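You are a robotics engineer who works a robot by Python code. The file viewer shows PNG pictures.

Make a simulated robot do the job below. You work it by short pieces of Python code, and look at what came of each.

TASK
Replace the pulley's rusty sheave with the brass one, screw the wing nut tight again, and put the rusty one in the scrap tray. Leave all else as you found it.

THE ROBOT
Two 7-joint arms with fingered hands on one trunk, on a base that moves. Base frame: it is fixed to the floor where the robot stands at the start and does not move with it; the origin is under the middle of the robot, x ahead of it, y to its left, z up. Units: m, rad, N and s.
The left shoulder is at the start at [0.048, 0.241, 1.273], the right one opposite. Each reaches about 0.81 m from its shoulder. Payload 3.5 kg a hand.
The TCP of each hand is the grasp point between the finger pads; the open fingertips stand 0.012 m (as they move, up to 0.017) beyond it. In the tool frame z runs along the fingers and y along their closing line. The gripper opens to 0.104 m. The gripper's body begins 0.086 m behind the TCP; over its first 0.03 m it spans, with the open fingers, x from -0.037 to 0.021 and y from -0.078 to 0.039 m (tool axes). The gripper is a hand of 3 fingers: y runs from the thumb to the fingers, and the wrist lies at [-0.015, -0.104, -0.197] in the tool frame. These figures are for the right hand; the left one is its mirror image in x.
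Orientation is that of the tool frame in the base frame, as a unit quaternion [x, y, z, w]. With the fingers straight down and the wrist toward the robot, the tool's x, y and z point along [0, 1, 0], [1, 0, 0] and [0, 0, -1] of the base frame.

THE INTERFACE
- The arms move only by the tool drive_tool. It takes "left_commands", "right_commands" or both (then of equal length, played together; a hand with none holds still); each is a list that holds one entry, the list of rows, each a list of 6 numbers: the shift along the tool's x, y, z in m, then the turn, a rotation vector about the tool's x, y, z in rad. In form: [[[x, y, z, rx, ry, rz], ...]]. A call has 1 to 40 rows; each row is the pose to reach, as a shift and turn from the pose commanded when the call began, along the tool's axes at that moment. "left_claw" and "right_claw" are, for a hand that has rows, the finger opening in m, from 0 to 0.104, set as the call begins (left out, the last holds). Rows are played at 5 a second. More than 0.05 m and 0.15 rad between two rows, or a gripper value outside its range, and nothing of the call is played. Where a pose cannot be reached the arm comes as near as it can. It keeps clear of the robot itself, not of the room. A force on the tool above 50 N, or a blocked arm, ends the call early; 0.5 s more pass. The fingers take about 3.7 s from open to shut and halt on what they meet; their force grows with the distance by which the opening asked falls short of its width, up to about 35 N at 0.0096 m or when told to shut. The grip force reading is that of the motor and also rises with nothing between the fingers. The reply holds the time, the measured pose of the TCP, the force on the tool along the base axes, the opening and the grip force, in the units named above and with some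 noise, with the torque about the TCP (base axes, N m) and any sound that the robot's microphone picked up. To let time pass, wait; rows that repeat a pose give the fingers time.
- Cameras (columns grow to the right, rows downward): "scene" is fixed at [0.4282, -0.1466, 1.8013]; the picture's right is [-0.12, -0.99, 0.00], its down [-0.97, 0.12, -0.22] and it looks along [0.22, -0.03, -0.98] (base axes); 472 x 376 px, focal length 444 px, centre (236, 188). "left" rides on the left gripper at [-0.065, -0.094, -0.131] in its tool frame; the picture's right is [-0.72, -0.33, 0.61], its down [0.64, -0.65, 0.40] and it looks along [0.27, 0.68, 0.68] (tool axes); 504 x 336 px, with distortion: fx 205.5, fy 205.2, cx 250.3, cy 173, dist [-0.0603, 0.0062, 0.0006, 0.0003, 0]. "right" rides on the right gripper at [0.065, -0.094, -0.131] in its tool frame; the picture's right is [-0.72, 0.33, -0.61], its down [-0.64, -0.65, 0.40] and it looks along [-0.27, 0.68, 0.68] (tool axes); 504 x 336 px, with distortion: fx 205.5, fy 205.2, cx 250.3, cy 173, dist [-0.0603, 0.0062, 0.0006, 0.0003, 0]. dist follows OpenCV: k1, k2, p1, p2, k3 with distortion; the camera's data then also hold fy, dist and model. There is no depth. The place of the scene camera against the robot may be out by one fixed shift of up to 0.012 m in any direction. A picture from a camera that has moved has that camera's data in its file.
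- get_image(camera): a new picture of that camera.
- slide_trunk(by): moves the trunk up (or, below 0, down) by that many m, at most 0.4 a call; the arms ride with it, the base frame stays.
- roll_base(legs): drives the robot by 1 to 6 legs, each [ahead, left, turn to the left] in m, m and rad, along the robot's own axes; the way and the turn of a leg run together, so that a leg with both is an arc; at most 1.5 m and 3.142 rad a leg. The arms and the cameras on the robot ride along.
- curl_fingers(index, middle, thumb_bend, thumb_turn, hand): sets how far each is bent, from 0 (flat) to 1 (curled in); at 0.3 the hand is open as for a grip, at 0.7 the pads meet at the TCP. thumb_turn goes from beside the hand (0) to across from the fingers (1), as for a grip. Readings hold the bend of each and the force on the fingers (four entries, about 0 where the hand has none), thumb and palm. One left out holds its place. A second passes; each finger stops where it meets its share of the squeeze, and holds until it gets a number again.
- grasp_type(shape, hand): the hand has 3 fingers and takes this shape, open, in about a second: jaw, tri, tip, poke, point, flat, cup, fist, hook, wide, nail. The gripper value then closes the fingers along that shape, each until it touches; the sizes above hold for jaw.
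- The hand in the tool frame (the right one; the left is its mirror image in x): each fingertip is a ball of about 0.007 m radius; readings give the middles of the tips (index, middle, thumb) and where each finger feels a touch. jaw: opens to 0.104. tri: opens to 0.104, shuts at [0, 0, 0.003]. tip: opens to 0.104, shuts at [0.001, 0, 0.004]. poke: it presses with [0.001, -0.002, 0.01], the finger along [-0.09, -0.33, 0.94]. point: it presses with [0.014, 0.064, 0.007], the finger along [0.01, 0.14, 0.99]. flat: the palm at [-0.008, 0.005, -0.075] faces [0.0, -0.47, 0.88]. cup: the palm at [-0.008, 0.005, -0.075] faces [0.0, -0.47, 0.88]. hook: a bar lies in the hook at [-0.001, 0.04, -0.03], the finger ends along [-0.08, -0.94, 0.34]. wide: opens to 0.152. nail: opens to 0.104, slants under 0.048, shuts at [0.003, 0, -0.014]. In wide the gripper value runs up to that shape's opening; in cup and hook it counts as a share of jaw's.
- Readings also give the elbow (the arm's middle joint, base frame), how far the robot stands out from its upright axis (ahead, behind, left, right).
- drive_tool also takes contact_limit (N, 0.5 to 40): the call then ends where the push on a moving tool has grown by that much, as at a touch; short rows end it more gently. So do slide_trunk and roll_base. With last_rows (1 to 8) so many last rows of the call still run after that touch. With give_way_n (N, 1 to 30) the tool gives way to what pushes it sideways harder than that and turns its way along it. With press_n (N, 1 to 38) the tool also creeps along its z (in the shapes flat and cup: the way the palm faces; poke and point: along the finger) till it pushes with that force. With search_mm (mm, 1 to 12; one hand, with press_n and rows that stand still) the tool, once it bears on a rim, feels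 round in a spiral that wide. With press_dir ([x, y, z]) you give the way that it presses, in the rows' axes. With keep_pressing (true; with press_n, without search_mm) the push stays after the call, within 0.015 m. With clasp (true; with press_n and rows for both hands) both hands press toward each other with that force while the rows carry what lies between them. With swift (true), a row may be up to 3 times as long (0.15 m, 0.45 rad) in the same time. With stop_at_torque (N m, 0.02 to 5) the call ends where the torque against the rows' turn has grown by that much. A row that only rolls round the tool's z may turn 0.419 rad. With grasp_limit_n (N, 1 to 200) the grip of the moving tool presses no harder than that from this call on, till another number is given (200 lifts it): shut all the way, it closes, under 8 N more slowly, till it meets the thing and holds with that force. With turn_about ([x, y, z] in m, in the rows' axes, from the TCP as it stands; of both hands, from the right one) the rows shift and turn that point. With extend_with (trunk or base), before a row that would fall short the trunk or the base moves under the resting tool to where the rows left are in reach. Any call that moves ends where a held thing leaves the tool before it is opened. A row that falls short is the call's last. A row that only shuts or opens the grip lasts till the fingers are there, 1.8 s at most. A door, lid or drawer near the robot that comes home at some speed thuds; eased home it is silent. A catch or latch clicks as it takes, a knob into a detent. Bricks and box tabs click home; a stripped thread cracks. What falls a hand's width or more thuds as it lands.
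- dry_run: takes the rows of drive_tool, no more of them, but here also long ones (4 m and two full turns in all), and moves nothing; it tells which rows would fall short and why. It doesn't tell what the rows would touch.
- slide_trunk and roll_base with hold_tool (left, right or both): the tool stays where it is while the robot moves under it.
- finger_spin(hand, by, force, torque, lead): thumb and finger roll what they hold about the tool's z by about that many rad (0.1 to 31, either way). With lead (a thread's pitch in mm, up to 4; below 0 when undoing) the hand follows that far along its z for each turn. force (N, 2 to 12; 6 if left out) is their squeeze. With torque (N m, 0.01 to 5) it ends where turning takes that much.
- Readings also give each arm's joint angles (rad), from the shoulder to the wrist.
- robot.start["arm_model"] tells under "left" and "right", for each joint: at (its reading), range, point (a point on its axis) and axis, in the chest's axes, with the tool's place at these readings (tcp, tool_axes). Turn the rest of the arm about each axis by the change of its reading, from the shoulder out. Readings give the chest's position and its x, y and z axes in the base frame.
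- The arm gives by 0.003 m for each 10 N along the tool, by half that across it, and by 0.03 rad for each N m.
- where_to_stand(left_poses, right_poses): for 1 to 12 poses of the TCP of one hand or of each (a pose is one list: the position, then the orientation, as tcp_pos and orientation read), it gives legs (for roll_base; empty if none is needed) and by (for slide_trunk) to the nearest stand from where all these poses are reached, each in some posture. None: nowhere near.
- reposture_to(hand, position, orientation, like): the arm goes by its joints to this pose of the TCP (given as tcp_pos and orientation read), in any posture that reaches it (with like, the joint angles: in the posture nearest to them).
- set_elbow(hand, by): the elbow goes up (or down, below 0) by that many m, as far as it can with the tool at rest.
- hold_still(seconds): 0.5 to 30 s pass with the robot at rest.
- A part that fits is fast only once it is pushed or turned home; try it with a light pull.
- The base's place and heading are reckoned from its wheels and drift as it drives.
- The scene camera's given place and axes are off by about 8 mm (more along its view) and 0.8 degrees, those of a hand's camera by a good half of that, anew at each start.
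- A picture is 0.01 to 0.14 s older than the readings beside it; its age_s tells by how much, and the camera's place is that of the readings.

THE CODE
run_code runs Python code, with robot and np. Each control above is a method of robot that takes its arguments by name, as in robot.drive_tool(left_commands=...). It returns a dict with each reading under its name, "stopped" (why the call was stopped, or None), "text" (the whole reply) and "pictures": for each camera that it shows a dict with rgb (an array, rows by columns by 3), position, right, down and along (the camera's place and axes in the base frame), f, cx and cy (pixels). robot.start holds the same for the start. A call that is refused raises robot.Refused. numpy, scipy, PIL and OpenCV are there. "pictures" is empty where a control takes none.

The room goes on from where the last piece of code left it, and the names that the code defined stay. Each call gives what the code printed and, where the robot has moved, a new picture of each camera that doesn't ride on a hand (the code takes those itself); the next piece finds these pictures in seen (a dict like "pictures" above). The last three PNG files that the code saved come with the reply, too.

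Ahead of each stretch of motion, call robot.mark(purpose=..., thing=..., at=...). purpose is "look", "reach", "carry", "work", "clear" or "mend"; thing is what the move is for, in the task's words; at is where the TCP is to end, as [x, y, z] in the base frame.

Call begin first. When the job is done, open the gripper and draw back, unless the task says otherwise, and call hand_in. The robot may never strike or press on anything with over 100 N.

Request:
begin()

```text
The code runs in /workdir/runs/start0.
t: 0.0
left_tcp_pos: [0.5547, 0.027, 1.1632]
left_orientation: [0.707, 0.707, -0.001, 0.0]
left_contact_force: [-0.4, -1.1, 0.0]
left_moment: [0.02, -0.05, -0.01]
left_finger_gap: 0.1035
left_grip_force: 0.1
left_shape: jaw
left_bend: [0.3, 0.3, 0.3, 0.97]
left_finger forces: [0.0, 0.0, 0.1, 0.0, 0.1, 0.0]
left_fingertips: [[-0.0066, 0.0579, 0.003], [0.0108, 0.0595, 0.0033], [-0.0002, -0.0583, 0.0027]]
left_joint angles: [1.171, -0.133, -0.531, 1.538, 0.126, -1.984, 0.586]
left_elbow: [0.322, 0.1862, 1.1589]
right_tcp_pos: [0.3824, -0.2758, 1.0587]
right_orientation: [0.707, 0.707, 0.0, 0.0]
right_contact_force: [-0.5, 1.2, 0.7]
right_moment: [0.02, 0.01, -0.01]
right_finger_gap: 0.1038
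right_grip_force: 0.1
right_shape: jaw
right_bend: [0.3, 0.3, 0.3, 0.97]
right_finger forces: [0.0, 0.1, 0.0, 0.0, 0.0, 0.0]
right_fingertips: [[0.0057, 0.0582, 0.0029], [-0.0105, 0.0594, 0.0041], [0.0004, -0.0594, 0.0021]]
right_joint angles: [0.358, 0.562, 0.003, 2.508, 0.583, -2.009, 0.49]
right_elbow: [0.1483, -0.4002, 1.0334]
trunk travel left (down, up): [-0.368, 0.386]
robot x, y, heading: [-0.003, -0.0022, -0.004]
stands out: [0.631, 0.24, 0.3, 0.472]
chest position: [0.0288, -0.0005, 1.2755]
chest axes: [[0.9968, 0.0, -0.0793], [0.0, 1.0, 0.0], [0.0793, 0.0, 0.9968]]
at 0 s; pictures: scene
```

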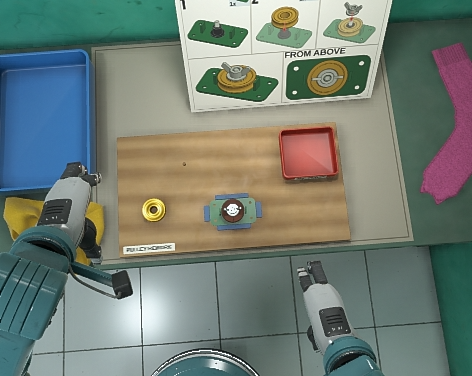

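```python
from PIL import Image
import cv2, json
print(robot.start.keys())
for k,v in robot.start.items():
    if k not in('pictures','text'): print(k,v)
def save(p,name,box=None,s=3):
    im=Image.fromarray(np.asarray(p['rgb']).astype('uint8'))
    if box: im=im.crop(box)
    im=im.resize((im.width*s,im.height*s),Image.BICUBIC); im.save(name)
sc=robot.get_image(camera='scene')
print(sc.keys()); 
P=sc['pictures']['scene']
print({k:v for k,v in P.items() if k!='rgb'})
save(P,'a.png',s=3)
L=robot.get_image(camera='left')['pictures']['left']; R=robot.get_image(camera='right')['pictures']['right']
save(L,'l.png',s=2); save(R,'r.png',s=2)
print({k:v for k,v in L.items() if k!='rgb'})
```

```text
dict_keys(['stopped', 'text', 't', 'left_tcp_pos', 'left_orientation', 'left_contact_force', 'left_moment', 'left_finger_gap', 'left_grip_force', 'left_shape', 'left_bend', 'left_finger forces', 'left_fingertips', 'left_joint angles', 'left_elbow', 'right_tcp_pos', 'right_orientation', 'right_contact_force', 'right_moment', 'right_finger_gap', 'right_grip_force', 'right_shape', 'right_bend', 'right_finger forces', 'right_fingertips', 'right_joint angles', 'right_elbow', 'trunk travel left (down, up)', 'robot x, y, heading', 'stands out', 'chest position', 'chest axes', 'pictures', 'arm_model'])
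stopped None
t 0.0
left_tcp_pos [0.5547, 0.027, 1.1632]
left_orientation [0.707, 0.707, -0.001, 0.0]
left_contact_force [-0.4, -1.1, 0.0]
left_moment [0.02, -0.05, -0.01]
left_finger_gap 0.1035
left_grip_force 0.1
left_shape jaw
left_bend [0.3, 0.3, 0.3, 0.97]
left_finger forces [0.0, 0.0, 0.1, 0.0, 0.1, 0.0]
left_fingertips [[-0.0066, 0.0579, 0.003], [0.0108, 0.0595, 0.0033], [-0.0002, -0.0583, 0.0027]]
left_joint angles [1.171, -0.133, -0.531, 1.538, 0.126, -1.984, 0.586]
left_elbow [0.322, 0.1862, 1.1589]
right_tcp_pos [0.3824, -0.2758, 1.0587]
right_orientation [0.707, 0.707, 0.0, 0.0]
right_contact_force [-0.5, 1.2, 0.7]
right_moment [0.02, 0.01, -0.01]
right_finger_gap 0.1038
right_grip_force 0.1
right_shape jaw
right_bend [0.3, 0.3, 0.3, 0.97]
right_finger forces [0.0, 0.1, 0.0, 0.0, 0.0, 0.0]
right_fingertips [[0.0057, 0.0582, 0.0029], [-0.0105, 0.0594, 0.0041], [0.0004, -0.0594, 0.0021]]
right_joint angles [0.358, 0.562, 0.003, 2.508, 0.583, -2.009, 0.49]
right_elbow [0.1483, -0.4002, 1.0334]
trunk travel left (down, up) [-0.368, 0.386]
robot x, y, heading [-0.003, -0.0022, -0.004]
stands out [0.631, 0.24, 0.3, 0.472]
chest position [0.0288, -0.0005, 1.2755]
chest axes [[0.9968, 0.0, -0.0793], [0.0, 1.0, 0.0], [0.0793, 0.0, 0.9968]]
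arm_model {'left': {'at': [1.17094, -0.13317, -0.53128, 1.53711, 0.12566, -1.98531, 0.58591], 'range': [[-1.15192, 2.96706], [-0.40143, 2.56563], [-2.56563, 2.56563], [0.03491, 2.51327], [-2.86234, 2.86234], [-2.00713, 2.00713], [-3.00197, 3.00197]], 'point': [[0.02, 0.1735, 0.0], [0.02, 0.2405, 0.0], [0.1026, 0.2285, -0.0349], [0.3032, 0.186, -0.0928], [0.3563, 0.1376, -0.0328], [0.4139, 0.0418, 0.1199], [0.4503, 0.0418, 0.0788]], 'axis': [[0.0, -1.0, 0.0], [0.3894, 0.0, 0.9211], [-0.9129, 0.1328, 0.3859], [-0.3027, -0.8546, -0.422], [-0.3043, 0.5063, -0.8069], [-0.4135, -0.8333, -0.3669], [-0.6629, -0.0006, 0.7487]], 'slides': [False, False, False, False, False, False, False], 'tcp': [0.5336, 0.0268, -0.0685], 'tool_axes': [[-0.0006, 1.0, 0.0003], [0.9969, 0.0006, 0.0788], [0.0788, 0.0004, -0.9969]]}, 'right': {'at': [0.35727, 0.56235, 0.00349, 2.50769, 0.58329, -2.0087, 0.49131], 'range': [[-1.15192, 2.96706], [-0.40143, 2.56563], [-2.56563, 2.56563], [0.03491, 2.51327], [-2.86234, 2.86234], [-2.00713, 2.00713], [-3.00197, 3.00197]], 'point': [[0.02, -0.1735, 0.0], [0.02, -0.2405, 0.0], [0.0468, -0.2888, -0.0717], [0.1361, -0.4014, -0.229], [0.191, -0.3724, -0.1589], [0.2509, -0.2914, 0.0014], [0.2873, -0.2914, -0.0397]], 'axis': [[0.0, -1.0, 0.0], [-0.9369, 0.0, -0.3497], [0.2958, -0.5331, -0.7926], [-0.1897, -0.846, 0.4983], [0.3162, 0.4278, 0.8468], [0.3537, -0.8814, 0.3132], [0.6632, 0.0001, -0.7484]], 'slides': [False, False, False, False, False, False, False], 'tcp': [0.3706, -0.2763, -0.1869], 'tool_axes': [[-0.0007, 1.0, -0.0004], [0.9969, 0.0007, 0.0793], [0.0793, -0.0003, -0.9969]]}}
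dict_keys(['stopped', 'text', 'taken', 'pictures'])
{'position': array([ 0.4282, -0.1466,  1.8013]), 'right': array([-0.1183, -0.993 ,  0.    ]), 'down': array([-0.9686,  0.1154, -0.22  ]), 'along': array([ 0.2185, -0.026 , -0.9755]), 'f': 444.0, 'cx': 236.0, 'cy': 188.0, 'age_s': 0.053}
{'position': array([ 0.4621, -0.0371,  1.2947]), 'right': array([-0.3269, -0.7193, -0.6129]), 'down': array([-0.6542,  0.6403, -0.4025]), 'along': array([ 0.682 ,  0.2694, -0.6799]), 'f': 205.5, 'cx': 250.3, 'cy': 173.0, 'fy': 205.2, 'dist': array([-0.0603,  0.0062,  0.0006,  0.0003,  0.    ]), 'model': 'radial', 'age_s': 0.042}
at 0 s; pictures: a.png, l.png, r.png
```

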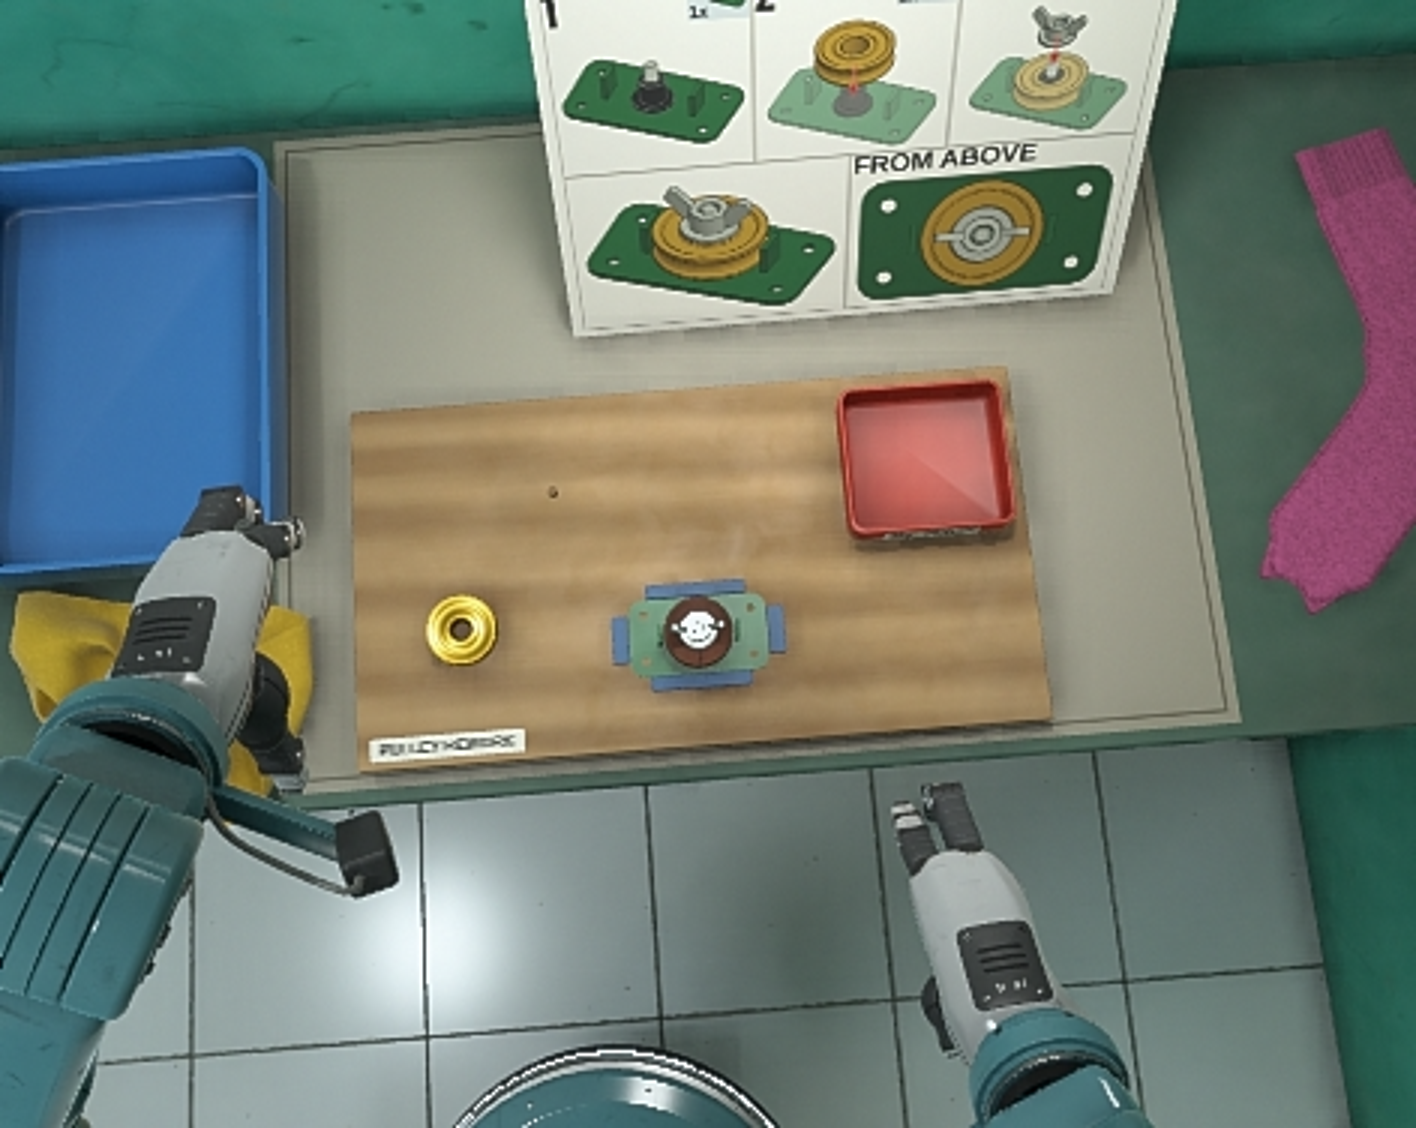

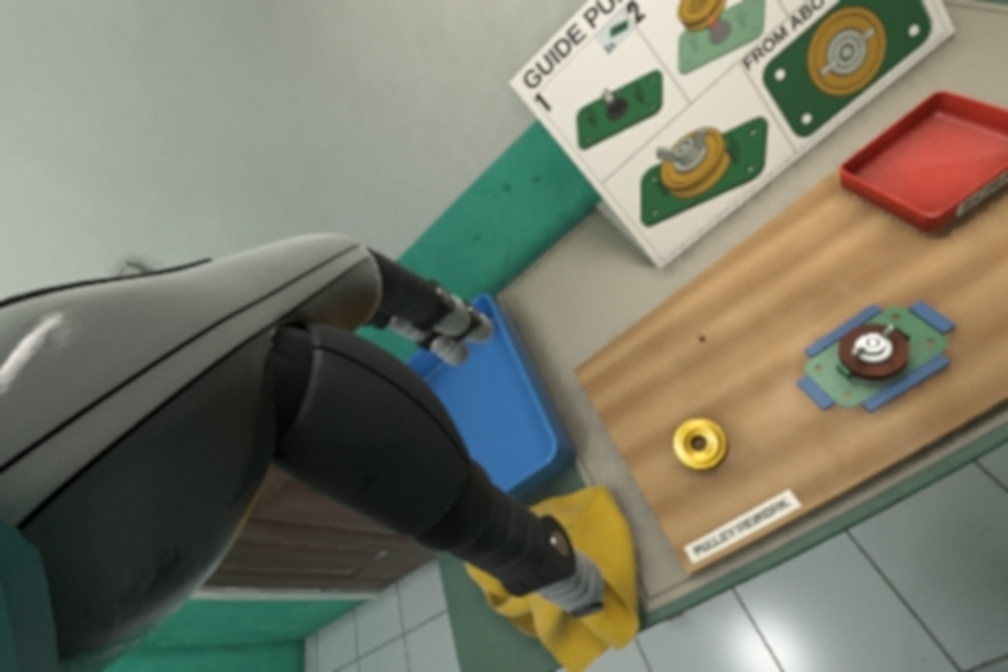

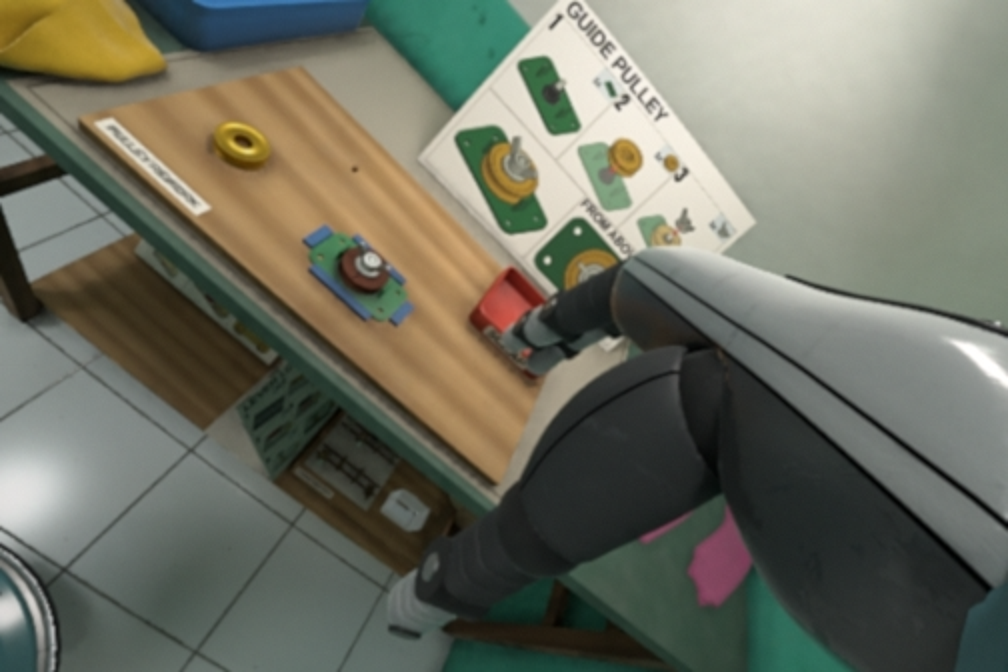

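```python
def grab(cam,n=6):
    ps=[robot.get_image(camera=cam)['pictures'][cam] for _ in range(n)]
    p=dict(ps[-1]); p['rgb']=np.mean([q['rgb'].astype(float) for q in ps],0)
    return p
P=grab('scene');L=grab('left');R=grab('right')
def crop(p,box,s):
    im=Image.fromarray(np.asarray(p['rgb']).clip(0,255).astype('uint8')).crop(box)
    return im.resize((im.width*s,im.height*s),Image.LANCZOS)
def sheet(ims,name):
    W=sum(i.width for i in ims);H=max(i.height for i in ims)
    o=Image.new('RGB',(W,H));x=0
    for i in ims:o.paste(i,(x,0));x+=i.width
    o.save(name)
sheet([crop(P,(195,180,275,240),10),crop(P,(135,180,175,240),10)],'a.png')
sheet([crop(L,(390,140,490,215),9),crop(L,(325,195,375,245),9)],'l.png')
sheet([crop(R,(140,100,220,175),10),crop(R,(95,50,145,100),10)],'r.png')
```

```text
at 0 s; pictures: a.png, l.png, r.png
```

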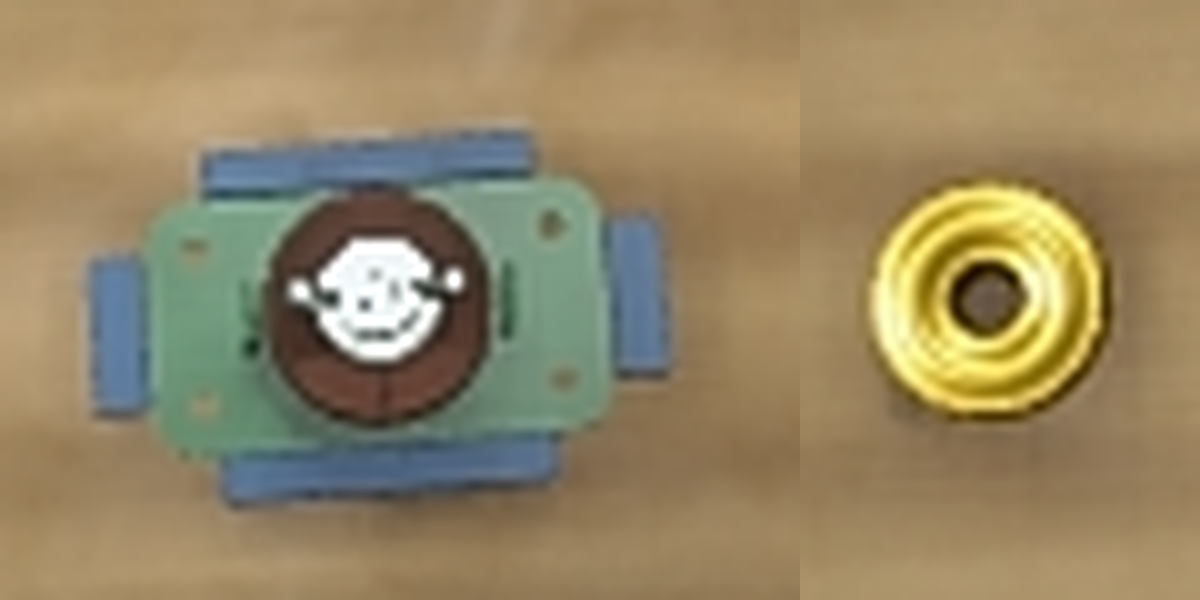

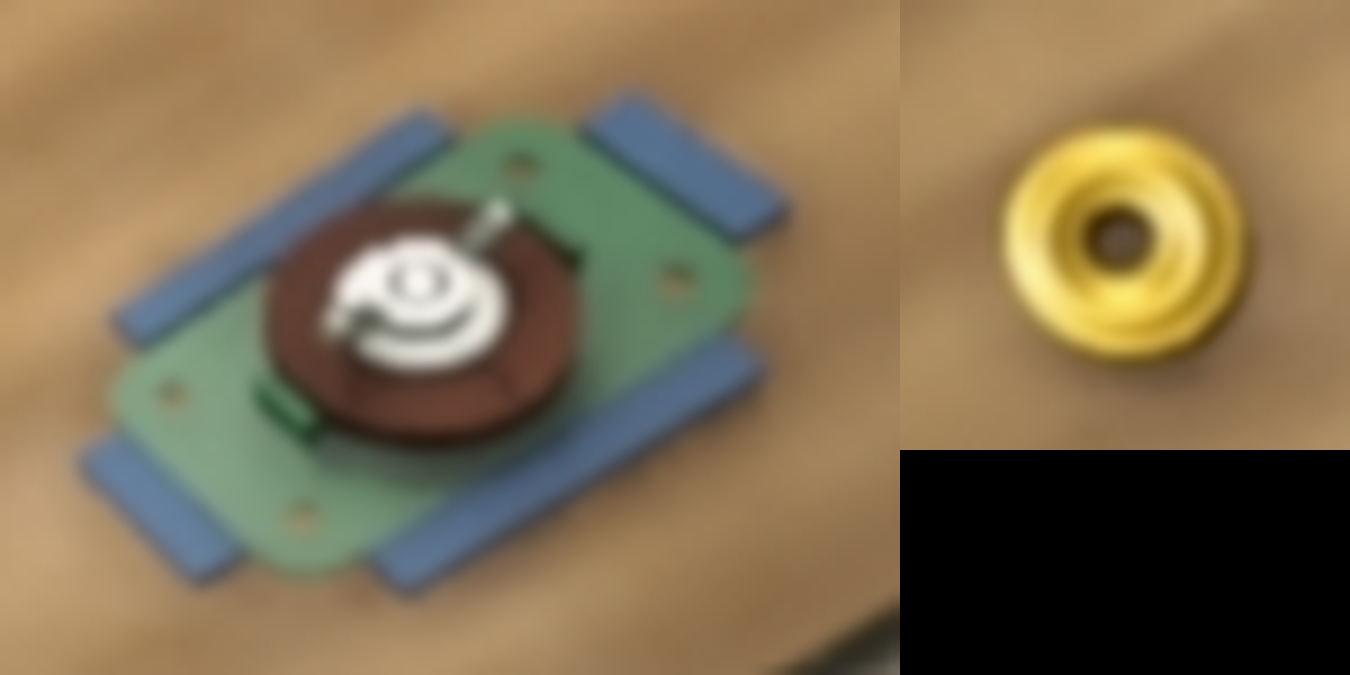

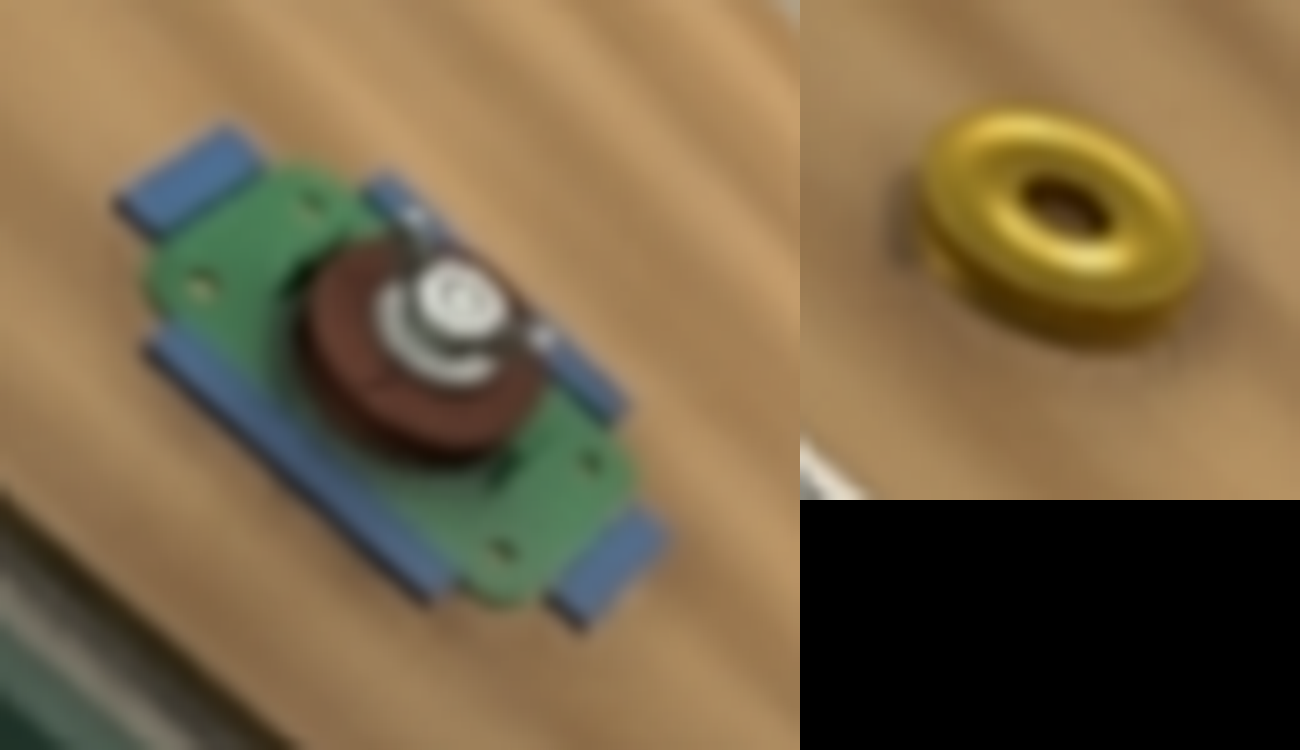

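```python
from scipy.spatial.transform import Rotation as Rot
from scipy.optimize import least_squares
def Rm(p): return np.array([p['right'],p['down'],p['along']]).T
def ray(p,uv):
    if 'dist' in p:
        K=np.array([[p['f'],0,p['cx']],[0,p['fy'],p['cy']],[0,0,1]])
        x=cv2.undistortPointsIter(np.array([[uv]],float),K,np.array(p['dist']),None,None,(3,50,1e-9))[0,0]
    else: x=np.array([(uv[0]-p['cx'])/p['f'],(uv[1]-p['cy'])/p['f']])
    d=Rm(p)@np.array([x[0],x[1],1]); return np.array(p['position']),d/np.linalg.norm(d)
def proj(p,X):
    X=np.atleast_2d(X); c=(X-p['position'])@Rm(p); x=c[:,0]/c[:,2];y=c[:,1]/c[:,2]
    if 'dist' in p:
        k1,k2,p1,p2,k3=p['dist'];r=x*x+y*y;g=1+k1*r+k2*r*r
        x,y=x*g+2*p1*x*y+p2*(r+2*x*x),y*g+p1*(r+2*y*y)+2*p2*x*y
        return np.c_[x*p['f']+p['cx'],y*p['fy']+p['cy']]
    return np.c_[x*p['f']+p['cx'],y*p['f']+p['cy']]
def tri(obs):
    A=np.zeros((3,3));b=np.zeros(3)
    for p,uv in obs:
        o,d=ray(p,uv);M=np.eye(3)-np.outer(d,d);A+=M;b+=M@o
    X=np.linalg.solve(A,b)
    return X,[np.round(proj(p,X)[0]-uv,1) for p,uv in obs]
def onz(p,uv,z):
    o,d=ray(p,uv);return o+d*(z-o[2])/d[2]
f=lambda o,s:(lambda x,y:np.array([o[0]+x/s,o[1]+y/s]))
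s_=f((195,180),10);l_=f((390,140),9);r_=f((140,100),10)
F={'TL':(s_(195,246),l_(172,393),r_(311,205)),'TR':(s_(551,224),l_(521,165),r_(589,461)),
'BL':(s_(205,405),l_(304,517),r_(201,285)),'BR':(s_(564,379),l_(677,277),r_(503,550)),
'stud':(s_(378,290),l_(417,281),r_(460,296)),'wL':(s_(300,291),l_(335,322),r_(413,215)),'wR':(s_(455,279),l_(499,212),r_(541,337)),
'brass':(f((135,180),10)(188,296),f((325,195),9)(220,238),f((95,50),10)(266,205)),
'spot':(np.array([553,492])/3,np.array([702,339])/2,np.array([355,169])/2),
'bTL':(np.array([352,413])/3,np.array([576,372])/2,np.array([303,67])/2),
'bBL':(np.array([359,770])/3,np.array([692,573])/2,np.array([80,121])/2)}
np.set_printoptions(precision=4,suppress=True,linewidth=150)
for k,v in F.items():
    print(k,*tri(list(zip((P,L,R),v))),' LR',*tri(list(zip((L,R),v[1:]))))
```

```text
TL [ 0.609  -0.1318  0.8389] [array([5.1, 0.8]), array([-4.2,  3.2]), array([ 0.5, -2. ])]  LR [ 0.6058 -0.1375  0.8407] [array([-0.3,  2.1]), array([2., 0.])]
TR [ 0.6032 -0.2099  0.8428] [array([5.1, 1.1]), array([-3.9,  3.3]), array([ 0.3, -2.6])]  LR [ 0.6019 -0.2159  0.8411] [array([-0.4,  2. ]), array([ 1.7, -0.1])]
BL [ 0.5738 -0.1302  0.8382] [array([5.2, 0.8]), array([-4.4,  3.4]), array([ 0.5, -2.2])]  LR [ 0.5711 -0.136   0.8396] [array([-0.3,  2.3]), array([2.2, 0. ])]
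BR [ 0.5689 -0.2086  0.8431] [array([5.2, 1. ]), array([-4. ,  3.6]), array([ 0.2, -2.9])]  LR [ 0.568  -0.2149  0.8405] [array([-0.5,  2.2]), array([ 1.9, -0.1])]
stud [ 0.5886 -0.1699  0.871 ] [array([5.2, 0.9]), array([-4.4,  3.5]), array([ 0.4, -2.5])]  LR [ 0.5865 -0.1755  0.8708] [array([-0.4,  2.2]), array([ 2., -0.])]
wL [ 0.5895 -0.1533  0.8778] [array([5.1, 0.8]), array([-4.2,  3.2]), array([ 0.1, -2.3])]  LR [ 0.5874 -0.1587  0.8781] [array([-0.3,  1.9]), array([1.7, 0. ])]
wR [ 0.5877 -0.1865  0.8785] [array([5.3, 0.9]), array([-4.3,  3.5]), array([ 0. , -2.7])]  LR [ 0.5863 -0.1924  0.8773] [array([-0.4,  2. ]), array([ 1.7, -0. ])]
brass [0.6142 0.0017 0.8456] [array([4.7, 0. ]), array([-3.9,  2.7]), array([ 0.4, -0.8])]  LR [ 0.6092 -0.0056  0.8518] [array([-0.3,  1.9]), array([2.1, 0.3])]
spot [ 0.7111 -0.0746  0.8368] [array([5.1, 0.3]), array([-3.3,  2.4]), array([-0.2, -1.4])]  LR [ 0.7065 -0.0809  0.8404] [array([-0.2,  1.3]), array([1.3, 0.1])]
bTL [0.7951 0.0732 0.83  ] [array([ 5. , -0.2]), array([-3.1,  1.3]), array([-1. , -0.4])]  LR [0.7835 0.0625 0.8404] [array([-0.1,  0.4]), array([0.5, 0.1])]
bBL [0.5227 0.0869 0.8244] [array([4.8, 0.3]), array([-5.1,  2.2]), array([0.9, 0.1])]  LR [0.5172 0.0757 0.8357] [array([-0.2,  2.1]), array([2.9, 0.7])]
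at 0 s; pictures: none, as the robot has not moved
```

```python
P=grab('scene',12)
crop(P,(175,0,395,115),7).save('a.png')
sheet([crop(L,(410,35,504,125),8),crop(L,(280,0,400,120),6)],'l.png')
sheet([crop(R,(215,0,380,140),7)],'r.png')
```

```text
at 0 s; pictures: a.png, l.png, r.png
```

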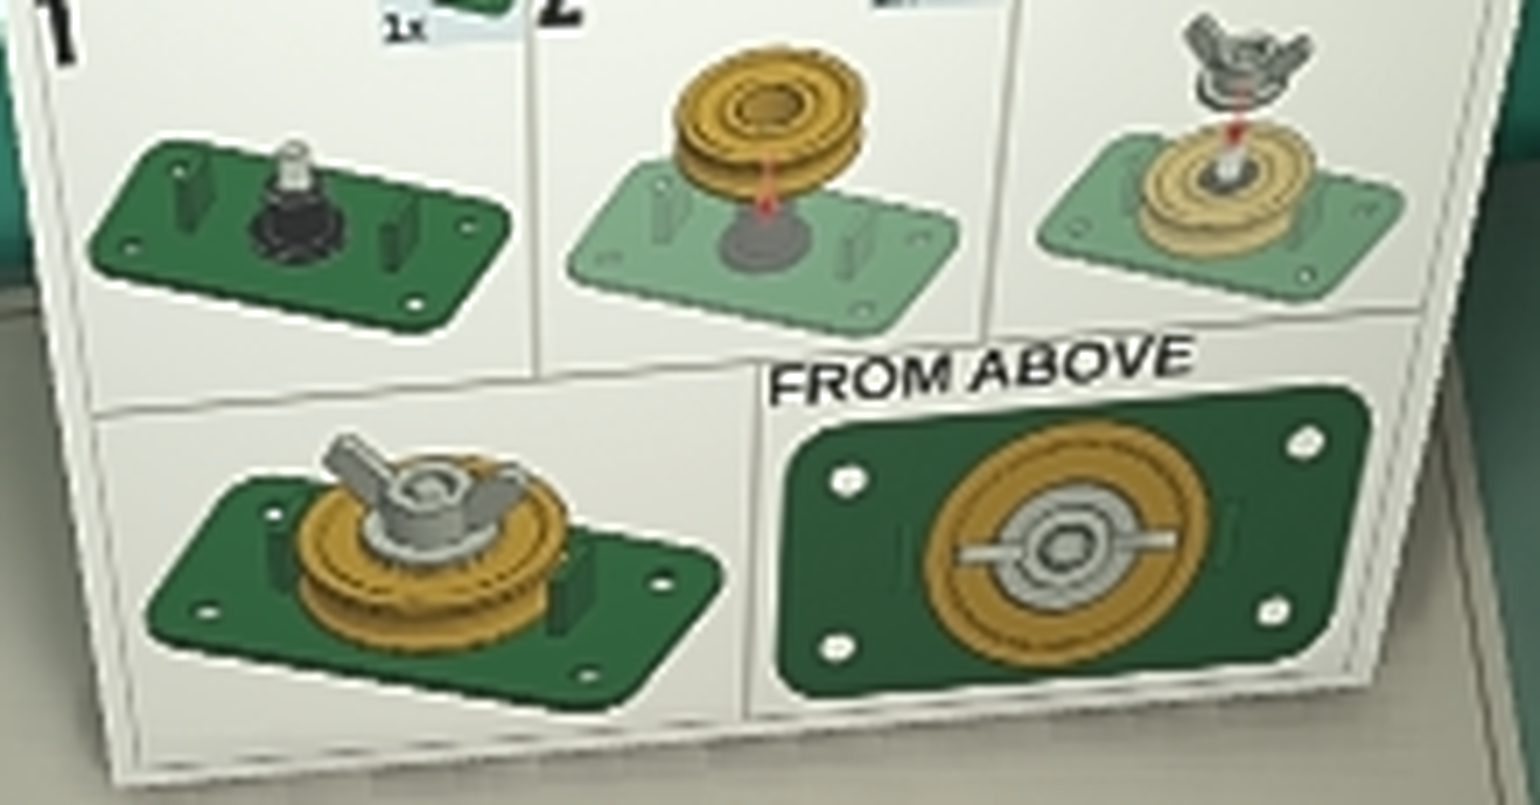

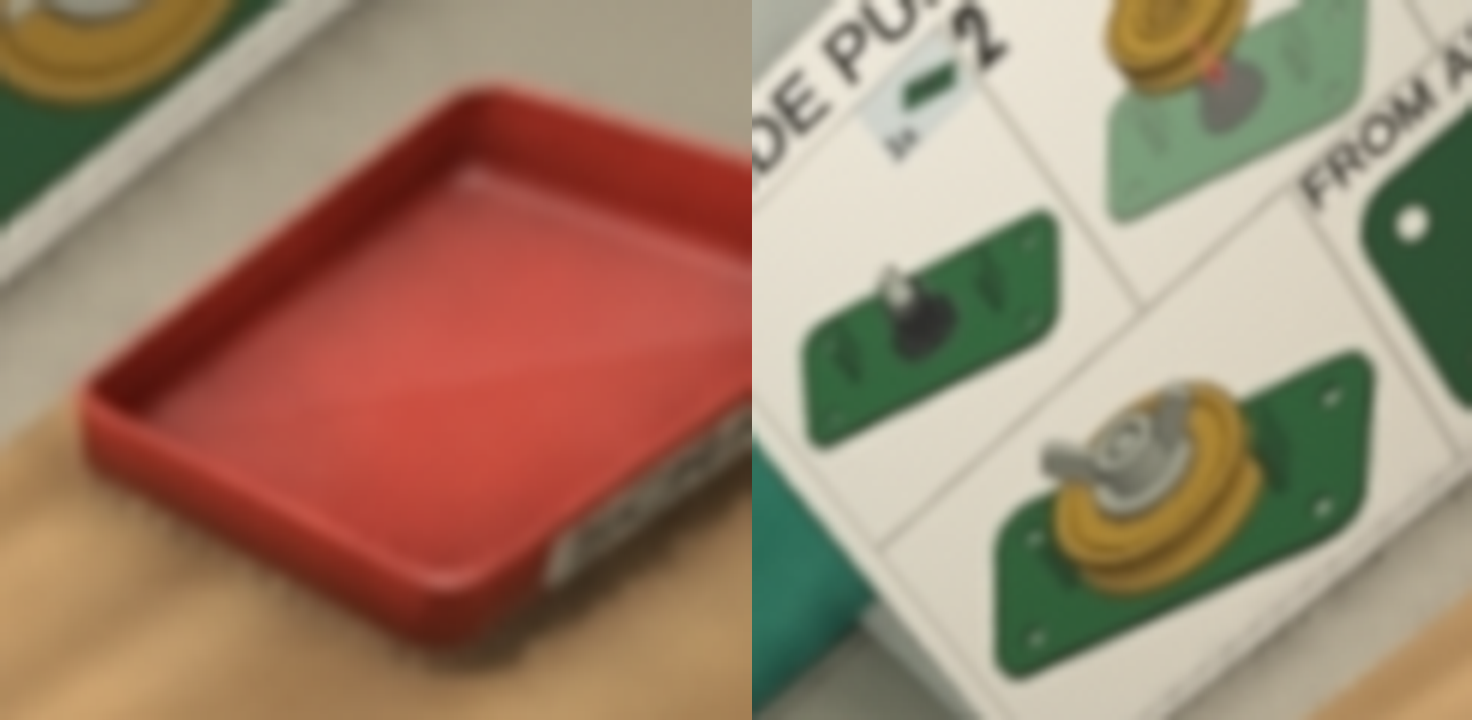

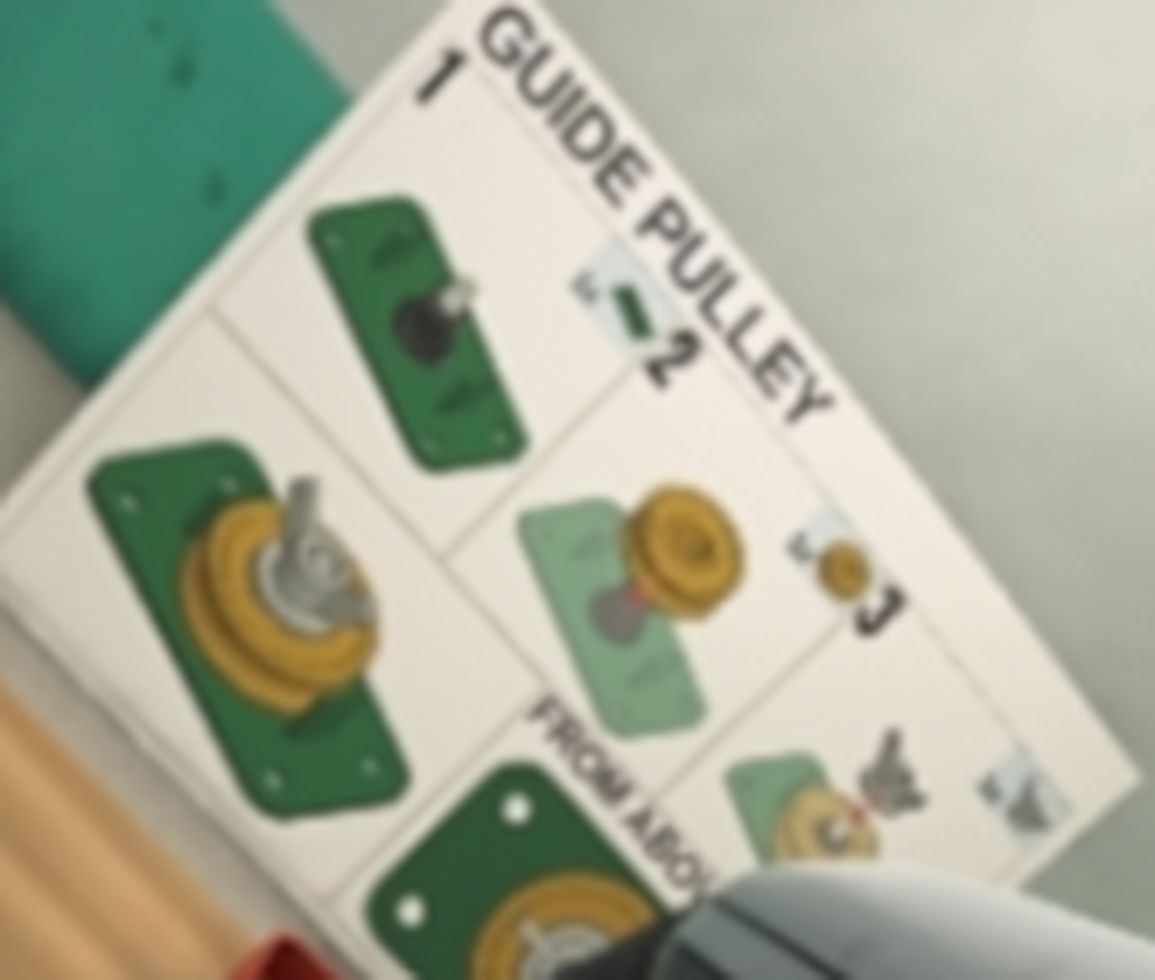

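```python
AM=robot.start['arm_model']
def fk(h,q):
    m=AM[h];T=np.eye(4);pts=[]
    for i in range(7):
        a=np.array(m['axis'][i]);p=np.array(m['point'][i])
        pts.append((T@np.r_[p,1])[:3])
        Ri=Rot.from_rotvec(a/np.linalg.norm(a)*(q[i]-m['at'][i])).as_matrix()
        Ti=np.eye(4);Ti[:3,:3]=Ri;Ti[:3,3]=p-Ri@p;T=T@Ti
    return (T@np.r_[m['tcp'],1])[:3],T[:3,:3]@np.array(m['tool_axes']).T,np.array(pts)
R0=np.array([[0,1,0],[1,0,0],[0,0,-1.]]).T
def Ry(psi): return Rot.from_rotvec([0,0,psi]).as_matrix()@R0
def quat(psi): return list(Rot.from_matrix(Ry(psi)).as_quat())
C0=np.array(robot.start['chest position']);CA=np.array(robot.start['chest axes']).T
def ik(h,pos,Rt,C,A,q0):
    lo,hi=np.array(AM[h]['range']).T
    pc=A.T@(pos-C);Rc=A.T@Rt
    def r(q):
        p,Rq,_=fk(h,q);return np.r_[p-pc,0.2*Rot.from_matrix(Rq@Rc.T).as_rotvec(),0.0005*(q-q0)]
    s=least_squares(r,np.clip(q0,lo+1e-3,hi-1e-3),bounds=(lo,hi),max_nfev=60)
    return s.x,np.linalg.norm(s.fun[:6])
N=np.array([0.587,-0.173,0.872])
print('tray',[onz(P,np.array(u)/3,0.86) for u in [(838,392),(1000,381),(1014,523),(849,537)]])
print('edge',[onz(P,np.array(u)/3,0.82) for u in [(300,808),(800,771),(1280,738)]])
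print('card',tri([(L,(660/2,267/2)),(R,(420/2,159/2))]),tri([(L,(512/2,82/2)),(R,(575/2,-12/2))]))
for h in('left','right'):
  for rg in [(-90,90),(-120,60),(-135,45),(-60,120)]:
    ps=[list(N)+quat(np.radians(a)) for a in np.linspace(*rg,7)]
    print(h,rg,robot.where_to_stand(**{h+'_poses':ps})['text'])
```

```text
tray [array([ 0.7582, -0.2836,  0.86  ]), array([ 0.7525, -0.405 ,  0.86  ]), array([ 0.6431, -0.397 ,  0.86  ]), array([ 0.6469, -0.276 ,  0.86  ])]
edge [array([0.5029, 0.1425, 0.82  ]), array([ 0.4863, -0.2211,  0.82  ]), array([ 0.4684, -0.574 ,  0.82  ])]
card (array([ 0.8381, -0.1114,  0.8274]), [array([-0.1,  0.9]), array([0.8, 0. ])]) (array([ 0.9769, -0.118 ,  1.0934]), [array([0. , 0.2]), array([ 0.1, -0. ])])
left (-90, 90) legs: [[0.15, -0.225, 0.0]]
by: -0.1
left (-120, 60) legs: [[0.15, -0.15, 0.0]]
by: -0.2
left (-135, 45) legs: [[0.15, -0.15, 0.0]]
by: -0.2
left (-60, 120) legs: [[0.225, -0.225, 0.0]]
by: -0.1
right (-90, 90) legs: [[0.075, 0.0, 0.0]]
by: -0.1
right (-120, 60) legs: [[0.075, 0.075, 0.0]]
by: -0.2
right (-135, 45) legs: [[0.075, 0.075, 0.0]]
by: -0.2
right (-60, 120) legs: [[0.075, 0.0, 0.0]]
by: -0.2
at 0 s; pictures: scene
```

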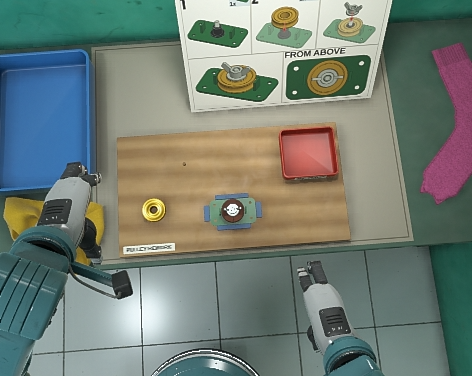

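```python
B=np.array([0.61,-0.003,0.847]);TR=np.array([0.70,-0.35,0.85])
lp=[list(N)+quat(np.radians(a)) for a in np.linspace(-115,65,7)]
rp=[[N[0],N[1],0.853]+quat(np.radians(15)),list(B)+quat(np.radians(35)),list(TR)+quat(np.radians(10))]
print(robot.where_to_stand(left_poses=lp,right_poses=rp)['text'])
ql=np.array(robot.start['left_joint angles']);qr=np.array(robot.start['right_joint angles'])
for sh in [(0.15,-0.15,-0.1),(0.17,-0.17,-0.1),(0.16,-0.19,-0.1),(0.17,-0.19,-0.06)]:
    C=C0+sh;print(sh)
    q,e=ik('left',N,Ry(0),C,CA,ql);qa=q.copy()
    for seq in (range(0,100,30),range(-30,-140,-30)):
        q=qa.copy()
        for a in seq:
            q,e=ik('left',N,Ry(np.radians(a)),C,CA,q);print('  L',a,q.round(2),round(e,4),(C+CA@fk('left',q)[2][3]).round(2))
    for p in rp:
        q,e=ik('right',np.array(p[:3]),Rot.from_quat(p[3:]).as_matrix(),C,CA,qr);print('  R',q.round(2),round(e,4))
```

```text
legs: [[0.225, -0.15, 0.0]]
by: -0.1
(0.15, -0.15, -0.1)
  L 0 [ 0.63 -0.04 -0.91  1.87 -0.1  -1.84  0.88] 0.0 [0.37 0.06 0.93]
  L 30 [ 0.55 -0.29 -0.82  1.67 -0.52 -2.01  1.11] 0.0 [ 0.35 -0.02  0.93]
  L 60 [ 0.49 -0.4  -0.72  1.53 -0.75 -2.01  1.45] 0.0345 [ 0.33 -0.05  0.93]
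  L 90 [ 0.49 -0.4  -0.65  1.45 -0.69 -2.01  1.91] 0.0849 [ 0.33 -0.04  0.93]
  L -30 [ 0.66  0.11 -0.85  1.93  0.28 -1.61  0.48] 0.0 [0.38 0.1  0.93]
  L -60 [ 0.73  0.19 -0.79  1.83  0.7  -1.46 -0.04] 0.0 [0.4  0.13 0.95]
  L -90 [ 0.83  0.16 -0.76  1.6   1.07 -1.51 -0.63] 0.0 [0.42 0.12 0.97]
  L -120 [ 0.97  0.06 -0.78  1.28  1.28 -1.69 -1.17] 0.0 [0.45 0.09 1.  ]
  R [ 0.49  0.1  -0.74  2.    0.04 -1.67  0.53] 0.0
  R [ 0.7  -0.26 -0.86  1.42  0.11 -1.4   0.35] 0.0
  R [ 0.58  0.32 -0.35  1.73  0.35 -1.45  0.23] 0.0
(0.17, -0.17, -0.1)
  L 0 [ 0.58  0.02 -0.91  1.99 -0.11 -1.89  0.87] 0.0 [0.38 0.05 0.92]
  L 30 [ 0.43 -0.29 -0.78  1.81 -0.64 -2.01  1.  ] 0.0 [ 0.34 -0.04  0.92]
  L 60 [ 0.37 -0.4  -0.71  1.68 -0.88 -2.01  1.35] 0.0322 [ 0.32 -0.07  0.92]
  L 90 [ 0.34 -0.4  -0.65  1.63 -0.87 -2.01  1.79] 0.0831 [ 0.31 -0.06  0.92]
  L -30 [ 0.61  0.18 -0.85  2.04  0.28 -1.64  0.49] 0.0 [0.39 0.1  0.92]
  L -60 [ 0.68  0.26 -0.78  1.95  0.71 -1.48 -0.02] 0.0 [0.4  0.13 0.94]
  L -90 [ 0.78  0.23 -0.75  1.73  1.09 -1.52 -0.59] 0.0 [0.43 0.12 0.96]
  L -120 [ 0.92  0.14 -0.79  1.44  1.31 -1.7  -1.11] 0.0 [0.46 0.09 0.99]
  R [ 0.48  0.06 -0.8   2.02 -0.01 -1.7   0.58] 0.0
  R [ 0.7  -0.29 -0.92  1.42  0.09 -1.41  0.42] 0.0
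  R [ 0.54  0.31 -0.38  1.82  0.31 -1.49  0.29] 0.0
(0.16, -0.19, -0.1)
  L 0 [ 0.57  0.06 -0.86  2.01 -0.08 -1.87  0.83] 0.0 [0.37 0.05 0.92]
  L 30 [ 0.45 -0.24 -0.75  1.84 -0.59 -2.01  0.98] 0.0 [ 0.33 -0.04  0.91]
  L 60 [ 0.39 -0.4  -0.65  1.68 -0.89 -2.01  1.29] 0.025 [ 0.31 -0.08  0.92]
  L 90 [ 0.36 -0.4  -0.59  1.63 -0.89 -2.01  1.73] 0.0762 [ 0.31 -0.08  0.92]
  L -30 [ 0.6   0.22 -0.79  2.05  0.32 -1.62  0.44] 0.0 [0.38 0.09 0.92]
  L -60 [ 0.67  0.29 -0.73  1.94  0.75 -1.48 -0.07] 0.0 [0.39 0.12 0.94]
  L -90 [ 0.78  0.26 -0.71  1.71  1.11 -1.54 -0.64] 0.0 [0.42 0.11 0.96]
  L -120 [ 0.92  0.17 -0.75  1.42  1.32 -1.73 -1.16] 0.0 [0.45 0.08 0.99]
  R [ 0.51  0.01 -0.82  1.94 -0.03 -1.68  0.59] 0.0
  R [ 0.75 -0.35 -0.92  1.29  0.09 -1.35  0.43] 0.0
  R [ 0.58  0.27 -0.42  1.76  0.28 -1.48  0.31] 0.0
(0.17, -0.19, -0.06)
  L 0 [ 0.5   0.1  -0.9   1.98 -0.12 -1.76  0.88] 0.0 [0.36 0.06 0.94]
  L 30 [ 0.49 -0.09 -0.9   1.81 -0.41 -2.    1.22] 0.0 [0.36 0.   0.95]
  L 60 [ 0.36 -0.4  -0.66  1.59 -0.87 -2.01  1.38] 0.0083 [ 0.32 -0.08  0.96]
  L 90 [ 0.35 -0.4  -0.59  1.53 -0.85 -2.01  1.82] 0.0593 [ 0.31 -0.08  0.96]
  L -30 [ 0.55  0.28 -0.87  2.02  0.28 -1.5   0.49] 0.0 [0.37 0.11 0.96]
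  L -60 [ 0.64  0.36 -0.83  1.92  0.74 -1.33 -0.05] 0.0 [0.39 0.14 0.98]
  L -90 [ 0.75  0.33 -0.82  1.7   1.13 -1.4  -0.66] 0.0 [0.42 0.13 1.  ]
  L -120 [ 0.89  0.22 -0.86  1.42  1.35 -1.61 -1.2 ] 0.0 [0.45 0.09 1.02]
  R [ 0.42  0.03 -0.84  1.9  -0.08 -1.57  0.6 ] 0.0
  R [ 0.74 -0.3  -1.04  1.25  0.12 -1.25  0.52] 0.0
  R [ 0.5   0.27 -0.43  1.74  0.24 -1.38  0.31] 0.0
at 0 s; pictures: scene
```

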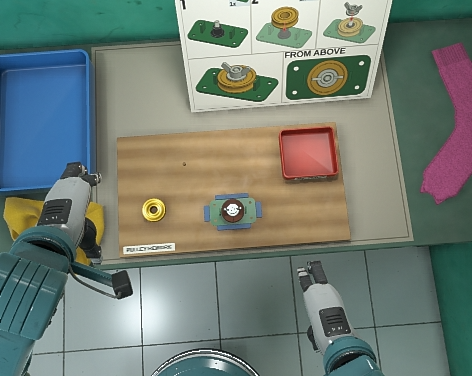

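```python
for rg in [(-145,35),(-135,45),(-155,25)]:
  for by in (35,50,65):
    lp=[list(N)+quat(np.radians(a)) for a in np.linspace(*rg,7)]
    rp=[[N[0],N[1],0.853]+quat(np.radians(15)),list(B)+quat(np.radians(by)),list(TR)+quat(np.radians(10))]
    print(rg,by,robot.where_to_stand(left_poses=lp,right_poses=rp)['text'].replace('\n',' '))
for sh in [(0.17,-0.16,-0.1),(0.18,-0.17,-0.08),(0.19,-0.16,-0.08)]:
    C=C0+sh;print(sh)
    q,e=ik('left',N,Ry(0),C,CA,ql);qa=q.copy()
    for seq in ((0,25,40,50),(-40,-80,-120,-135,-150,-165,-183)):
        q=qa.copy()
        for a in seq:
            q,e=ik('left',N,Ry(np.radians(a)),C,CA,q);print('  L',a,q.round(2),round(e,4),(C+CA@fk('left',q)[2][3]).round(2))
print([onz(P,(205,349),z) for z in (0.1,0.2,0.3,0.4)])
print([onz(R,(28,320),z) for z in (0.1,0.2,0.3,0.4)])
print('shelf edge',[onz(R,(105,215),z) for z in (0.1,0.2,0.3,0.4)], 'leg',onz(R,(13,160),0))
```

```text
(-145, 35) 35 legs: [[0.225, -0.15, 0.0]] by: -0.1
(-145, 35) 50 legs: [[0.225, -0.15, 0.0]] by: -0.1
(-145, 35) 65 legs: [[0.225, -0.15, 0.0]] by: -0.1
(-135, 45) 35 legs: [[0.225, -0.075, 0.0]] by: -0.1
(-135, 45) 50 legs: [[0.225, -0.075, 0.0]] by: -0.1
(-135, 45) 65 legs: [[0.225, -0.075, 0.0]] by: -0.1
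(-155, 25) 35 legs: [[0.225, -0.15, 0.0]] by: -0.1
(-155, 25) 50 legs: [[0.225, -0.15, 0.0]] by: -0.1
(-155, 25) 65 legs: [[0.225, -0.15, 0.0]] by: -0.1
(0.17, -0.16, -0.1)
  L 0 [ 0.59 -0.   -0.93  1.96 -0.11 -1.89  0.89] 0.0 [0.38 0.06 0.92]
  L 25 [ 0.48 -0.24 -0.83  1.81 -0.54 -2.01  1.01] 0.0 [ 0.35 -0.01  0.92]
  L 40 [ 0.41 -0.4  -0.74  1.7  -0.79 -2.01  1.09] 0.0023 [ 0.33 -0.06  0.93]
  L 50 [ 0.4  -0.4  -0.74  1.67 -0.83 -2.01  1.24] 0.0184 [ 0.32 -0.06  0.92]
  L -40 [ 0.64  0.19 -0.84  2.01  0.41 -1.57  0.34] 0.0 [0.39 0.12 0.93]
  L -80 [ 0.74  0.22 -0.75  1.79  0.95 -1.5  -0.4 ] 0.0 [0.42 0.13 0.95]
  L -120 [ 0.91  0.1  -0.77  1.42  1.27 -1.72 -1.12] 0.0 [0.46 0.09 0.99]
  L -135 [ 0.99  0.04 -0.81  1.26  1.34 -1.82 -1.37] 0.0 [0.47 0.07 1.  ]
  L -150 [ 1.06 -0.03 -0.87  1.11  1.37 -1.92 -1.62] 0.0 [0.48 0.05 1.02]
  L -165 [ 1.13 -0.1  -0.94  0.96  1.37 -2.01 -1.88] 0.0 [0.49 0.03 1.04]
  L -183 [ 1.28 -0.15 -1.22  0.82  1.55 -2.01 -2.18] 0.0 [0.5  0.01 1.08]
(0.18, -0.17, -0.08)
  L 0 [ 0.54  0.05 -0.94  2.   -0.13 -1.84  0.9 ] 0.0 [0.38 0.06 0.93]
  L 25 [ 0.47 -0.16 -0.89  1.85 -0.47 -2.01  1.09] 0.0 [0.36 0.   0.93]
  L 40 [ 0.37 -0.34 -0.77  1.73 -0.76 -2.01  1.13] 0.0 [ 0.33 -0.05  0.93]
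  L 50 [ 0.35 -0.4  -0.73  1.67 -0.86 -2.01  1.24] 0.0078 [ 0.32 -0.07  0.94]
  L -40 [ 0.6   0.25 -0.87  2.04  0.4  -1.51  0.36] 0.0 [0.39 0.12 0.95]
  L -80 [ 0.71  0.28 -0.8   1.83  0.96 -1.43 -0.4 ] 0.0 [0.42 0.13 0.97]
  L -120 [ 0.87  0.16 -0.82  1.47  1.3  -1.66 -1.12] 0.0 [0.46 0.1  1.  ]
  L -135 [ 0.95  0.1  -0.86  1.32  1.36 -1.77 -1.37] 0.0 [0.47 0.08 1.01]
  L -150 [ 1.02  0.03 -0.92  1.17  1.4  -1.87 -1.61] 0.0 [0.48 0.06 1.03]
  L -165 [ 1.09 -0.04 -0.98  1.04  1.4  -1.97 -1.86] 0.0 [0.49 0.03 1.05]
  L -183 [ 1.2  -0.1  -1.18  0.91  1.49 -2.01 -2.15] 0.0 [0.5  0.01 1.08]
(0.19, -0.16, -0.08)
  L 0 [ 0.53  0.03 -0.98  2.   -0.15 -1.86  0.93] 0.0 [0.39 0.06 0.93]
  L 25 [ 0.43 -0.19 -0.9   1.85 -0.52 -2.01  1.08] 0.0 [ 0.36 -0.    0.93]
  L 40 [ 0.34 -0.37 -0.79  1.72 -0.8  -2.01  1.14] 0.0 [ 0.33 -0.05  0.94]
  L 50 [ 0.32 -0.4  -0.77  1.68 -0.86 -2.01  1.26] 0.0119 [ 0.32 -0.06  0.94]
  L -40 [ 0.6   0.24 -0.91  2.05  0.37 -1.53  0.4 ] 0.0 [0.4  0.13 0.94]
  L -80 [ 0.71  0.27 -0.83  1.85  0.94 -1.42 -0.35] 0.0 [0.43 0.14 0.97]
  L -120 [ 0.87  0.15 -0.84  1.5   1.3  -1.65 -1.09] 0.0 [0.47 0.11 1.  ]
  L -135 [ 0.94  0.09 -0.88  1.35  1.37 -1.75 -1.33] 0.0 [0.48 0.09 1.01]
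  L -150 [ 1.01  0.02 -0.94  1.21  1.4  -1.86 -1.58] 0.0 [0.49 0.06 1.03]
  L -165 [ 1.08 -0.05 -1.    1.07  1.41 -1.95 -1.82] 0.0 [0.5  0.04 1.04]
  L -183 [ 1.18 -0.12 -1.17  0.95  1.48 -2.01 -2.11] 0.0 [0.51 0.02 1.07]
[array([ 0.2275, -0.0093,  0.1   ]), array([ 0.2393, -0.0174,  0.2   ]), array([ 0.2511, -0.0254,  0.3   ]), array([ 0.2629, -0.0335,  0.4   ])]
[array([ 0.1488, -0.1581,  0.1   ]), array([ 0.1618, -0.163 ,  0.2   ]), array([ 0.1747, -0.168 ,  0.3   ]), array([ 0.1877, -0.1729,  0.4   ])]
shelf edge [array([ 0.5666, -0.1022,  0.1   ]), array([ 0.5412, -0.1122,  0.2   ]), array([ 0.5158, -0.1223,  0.3   ]), array([ 0.4905, -0.1324,  0.4   ])] leg [0.5573 0.3576 0.    ]
at 0 s; pictures: scene
```

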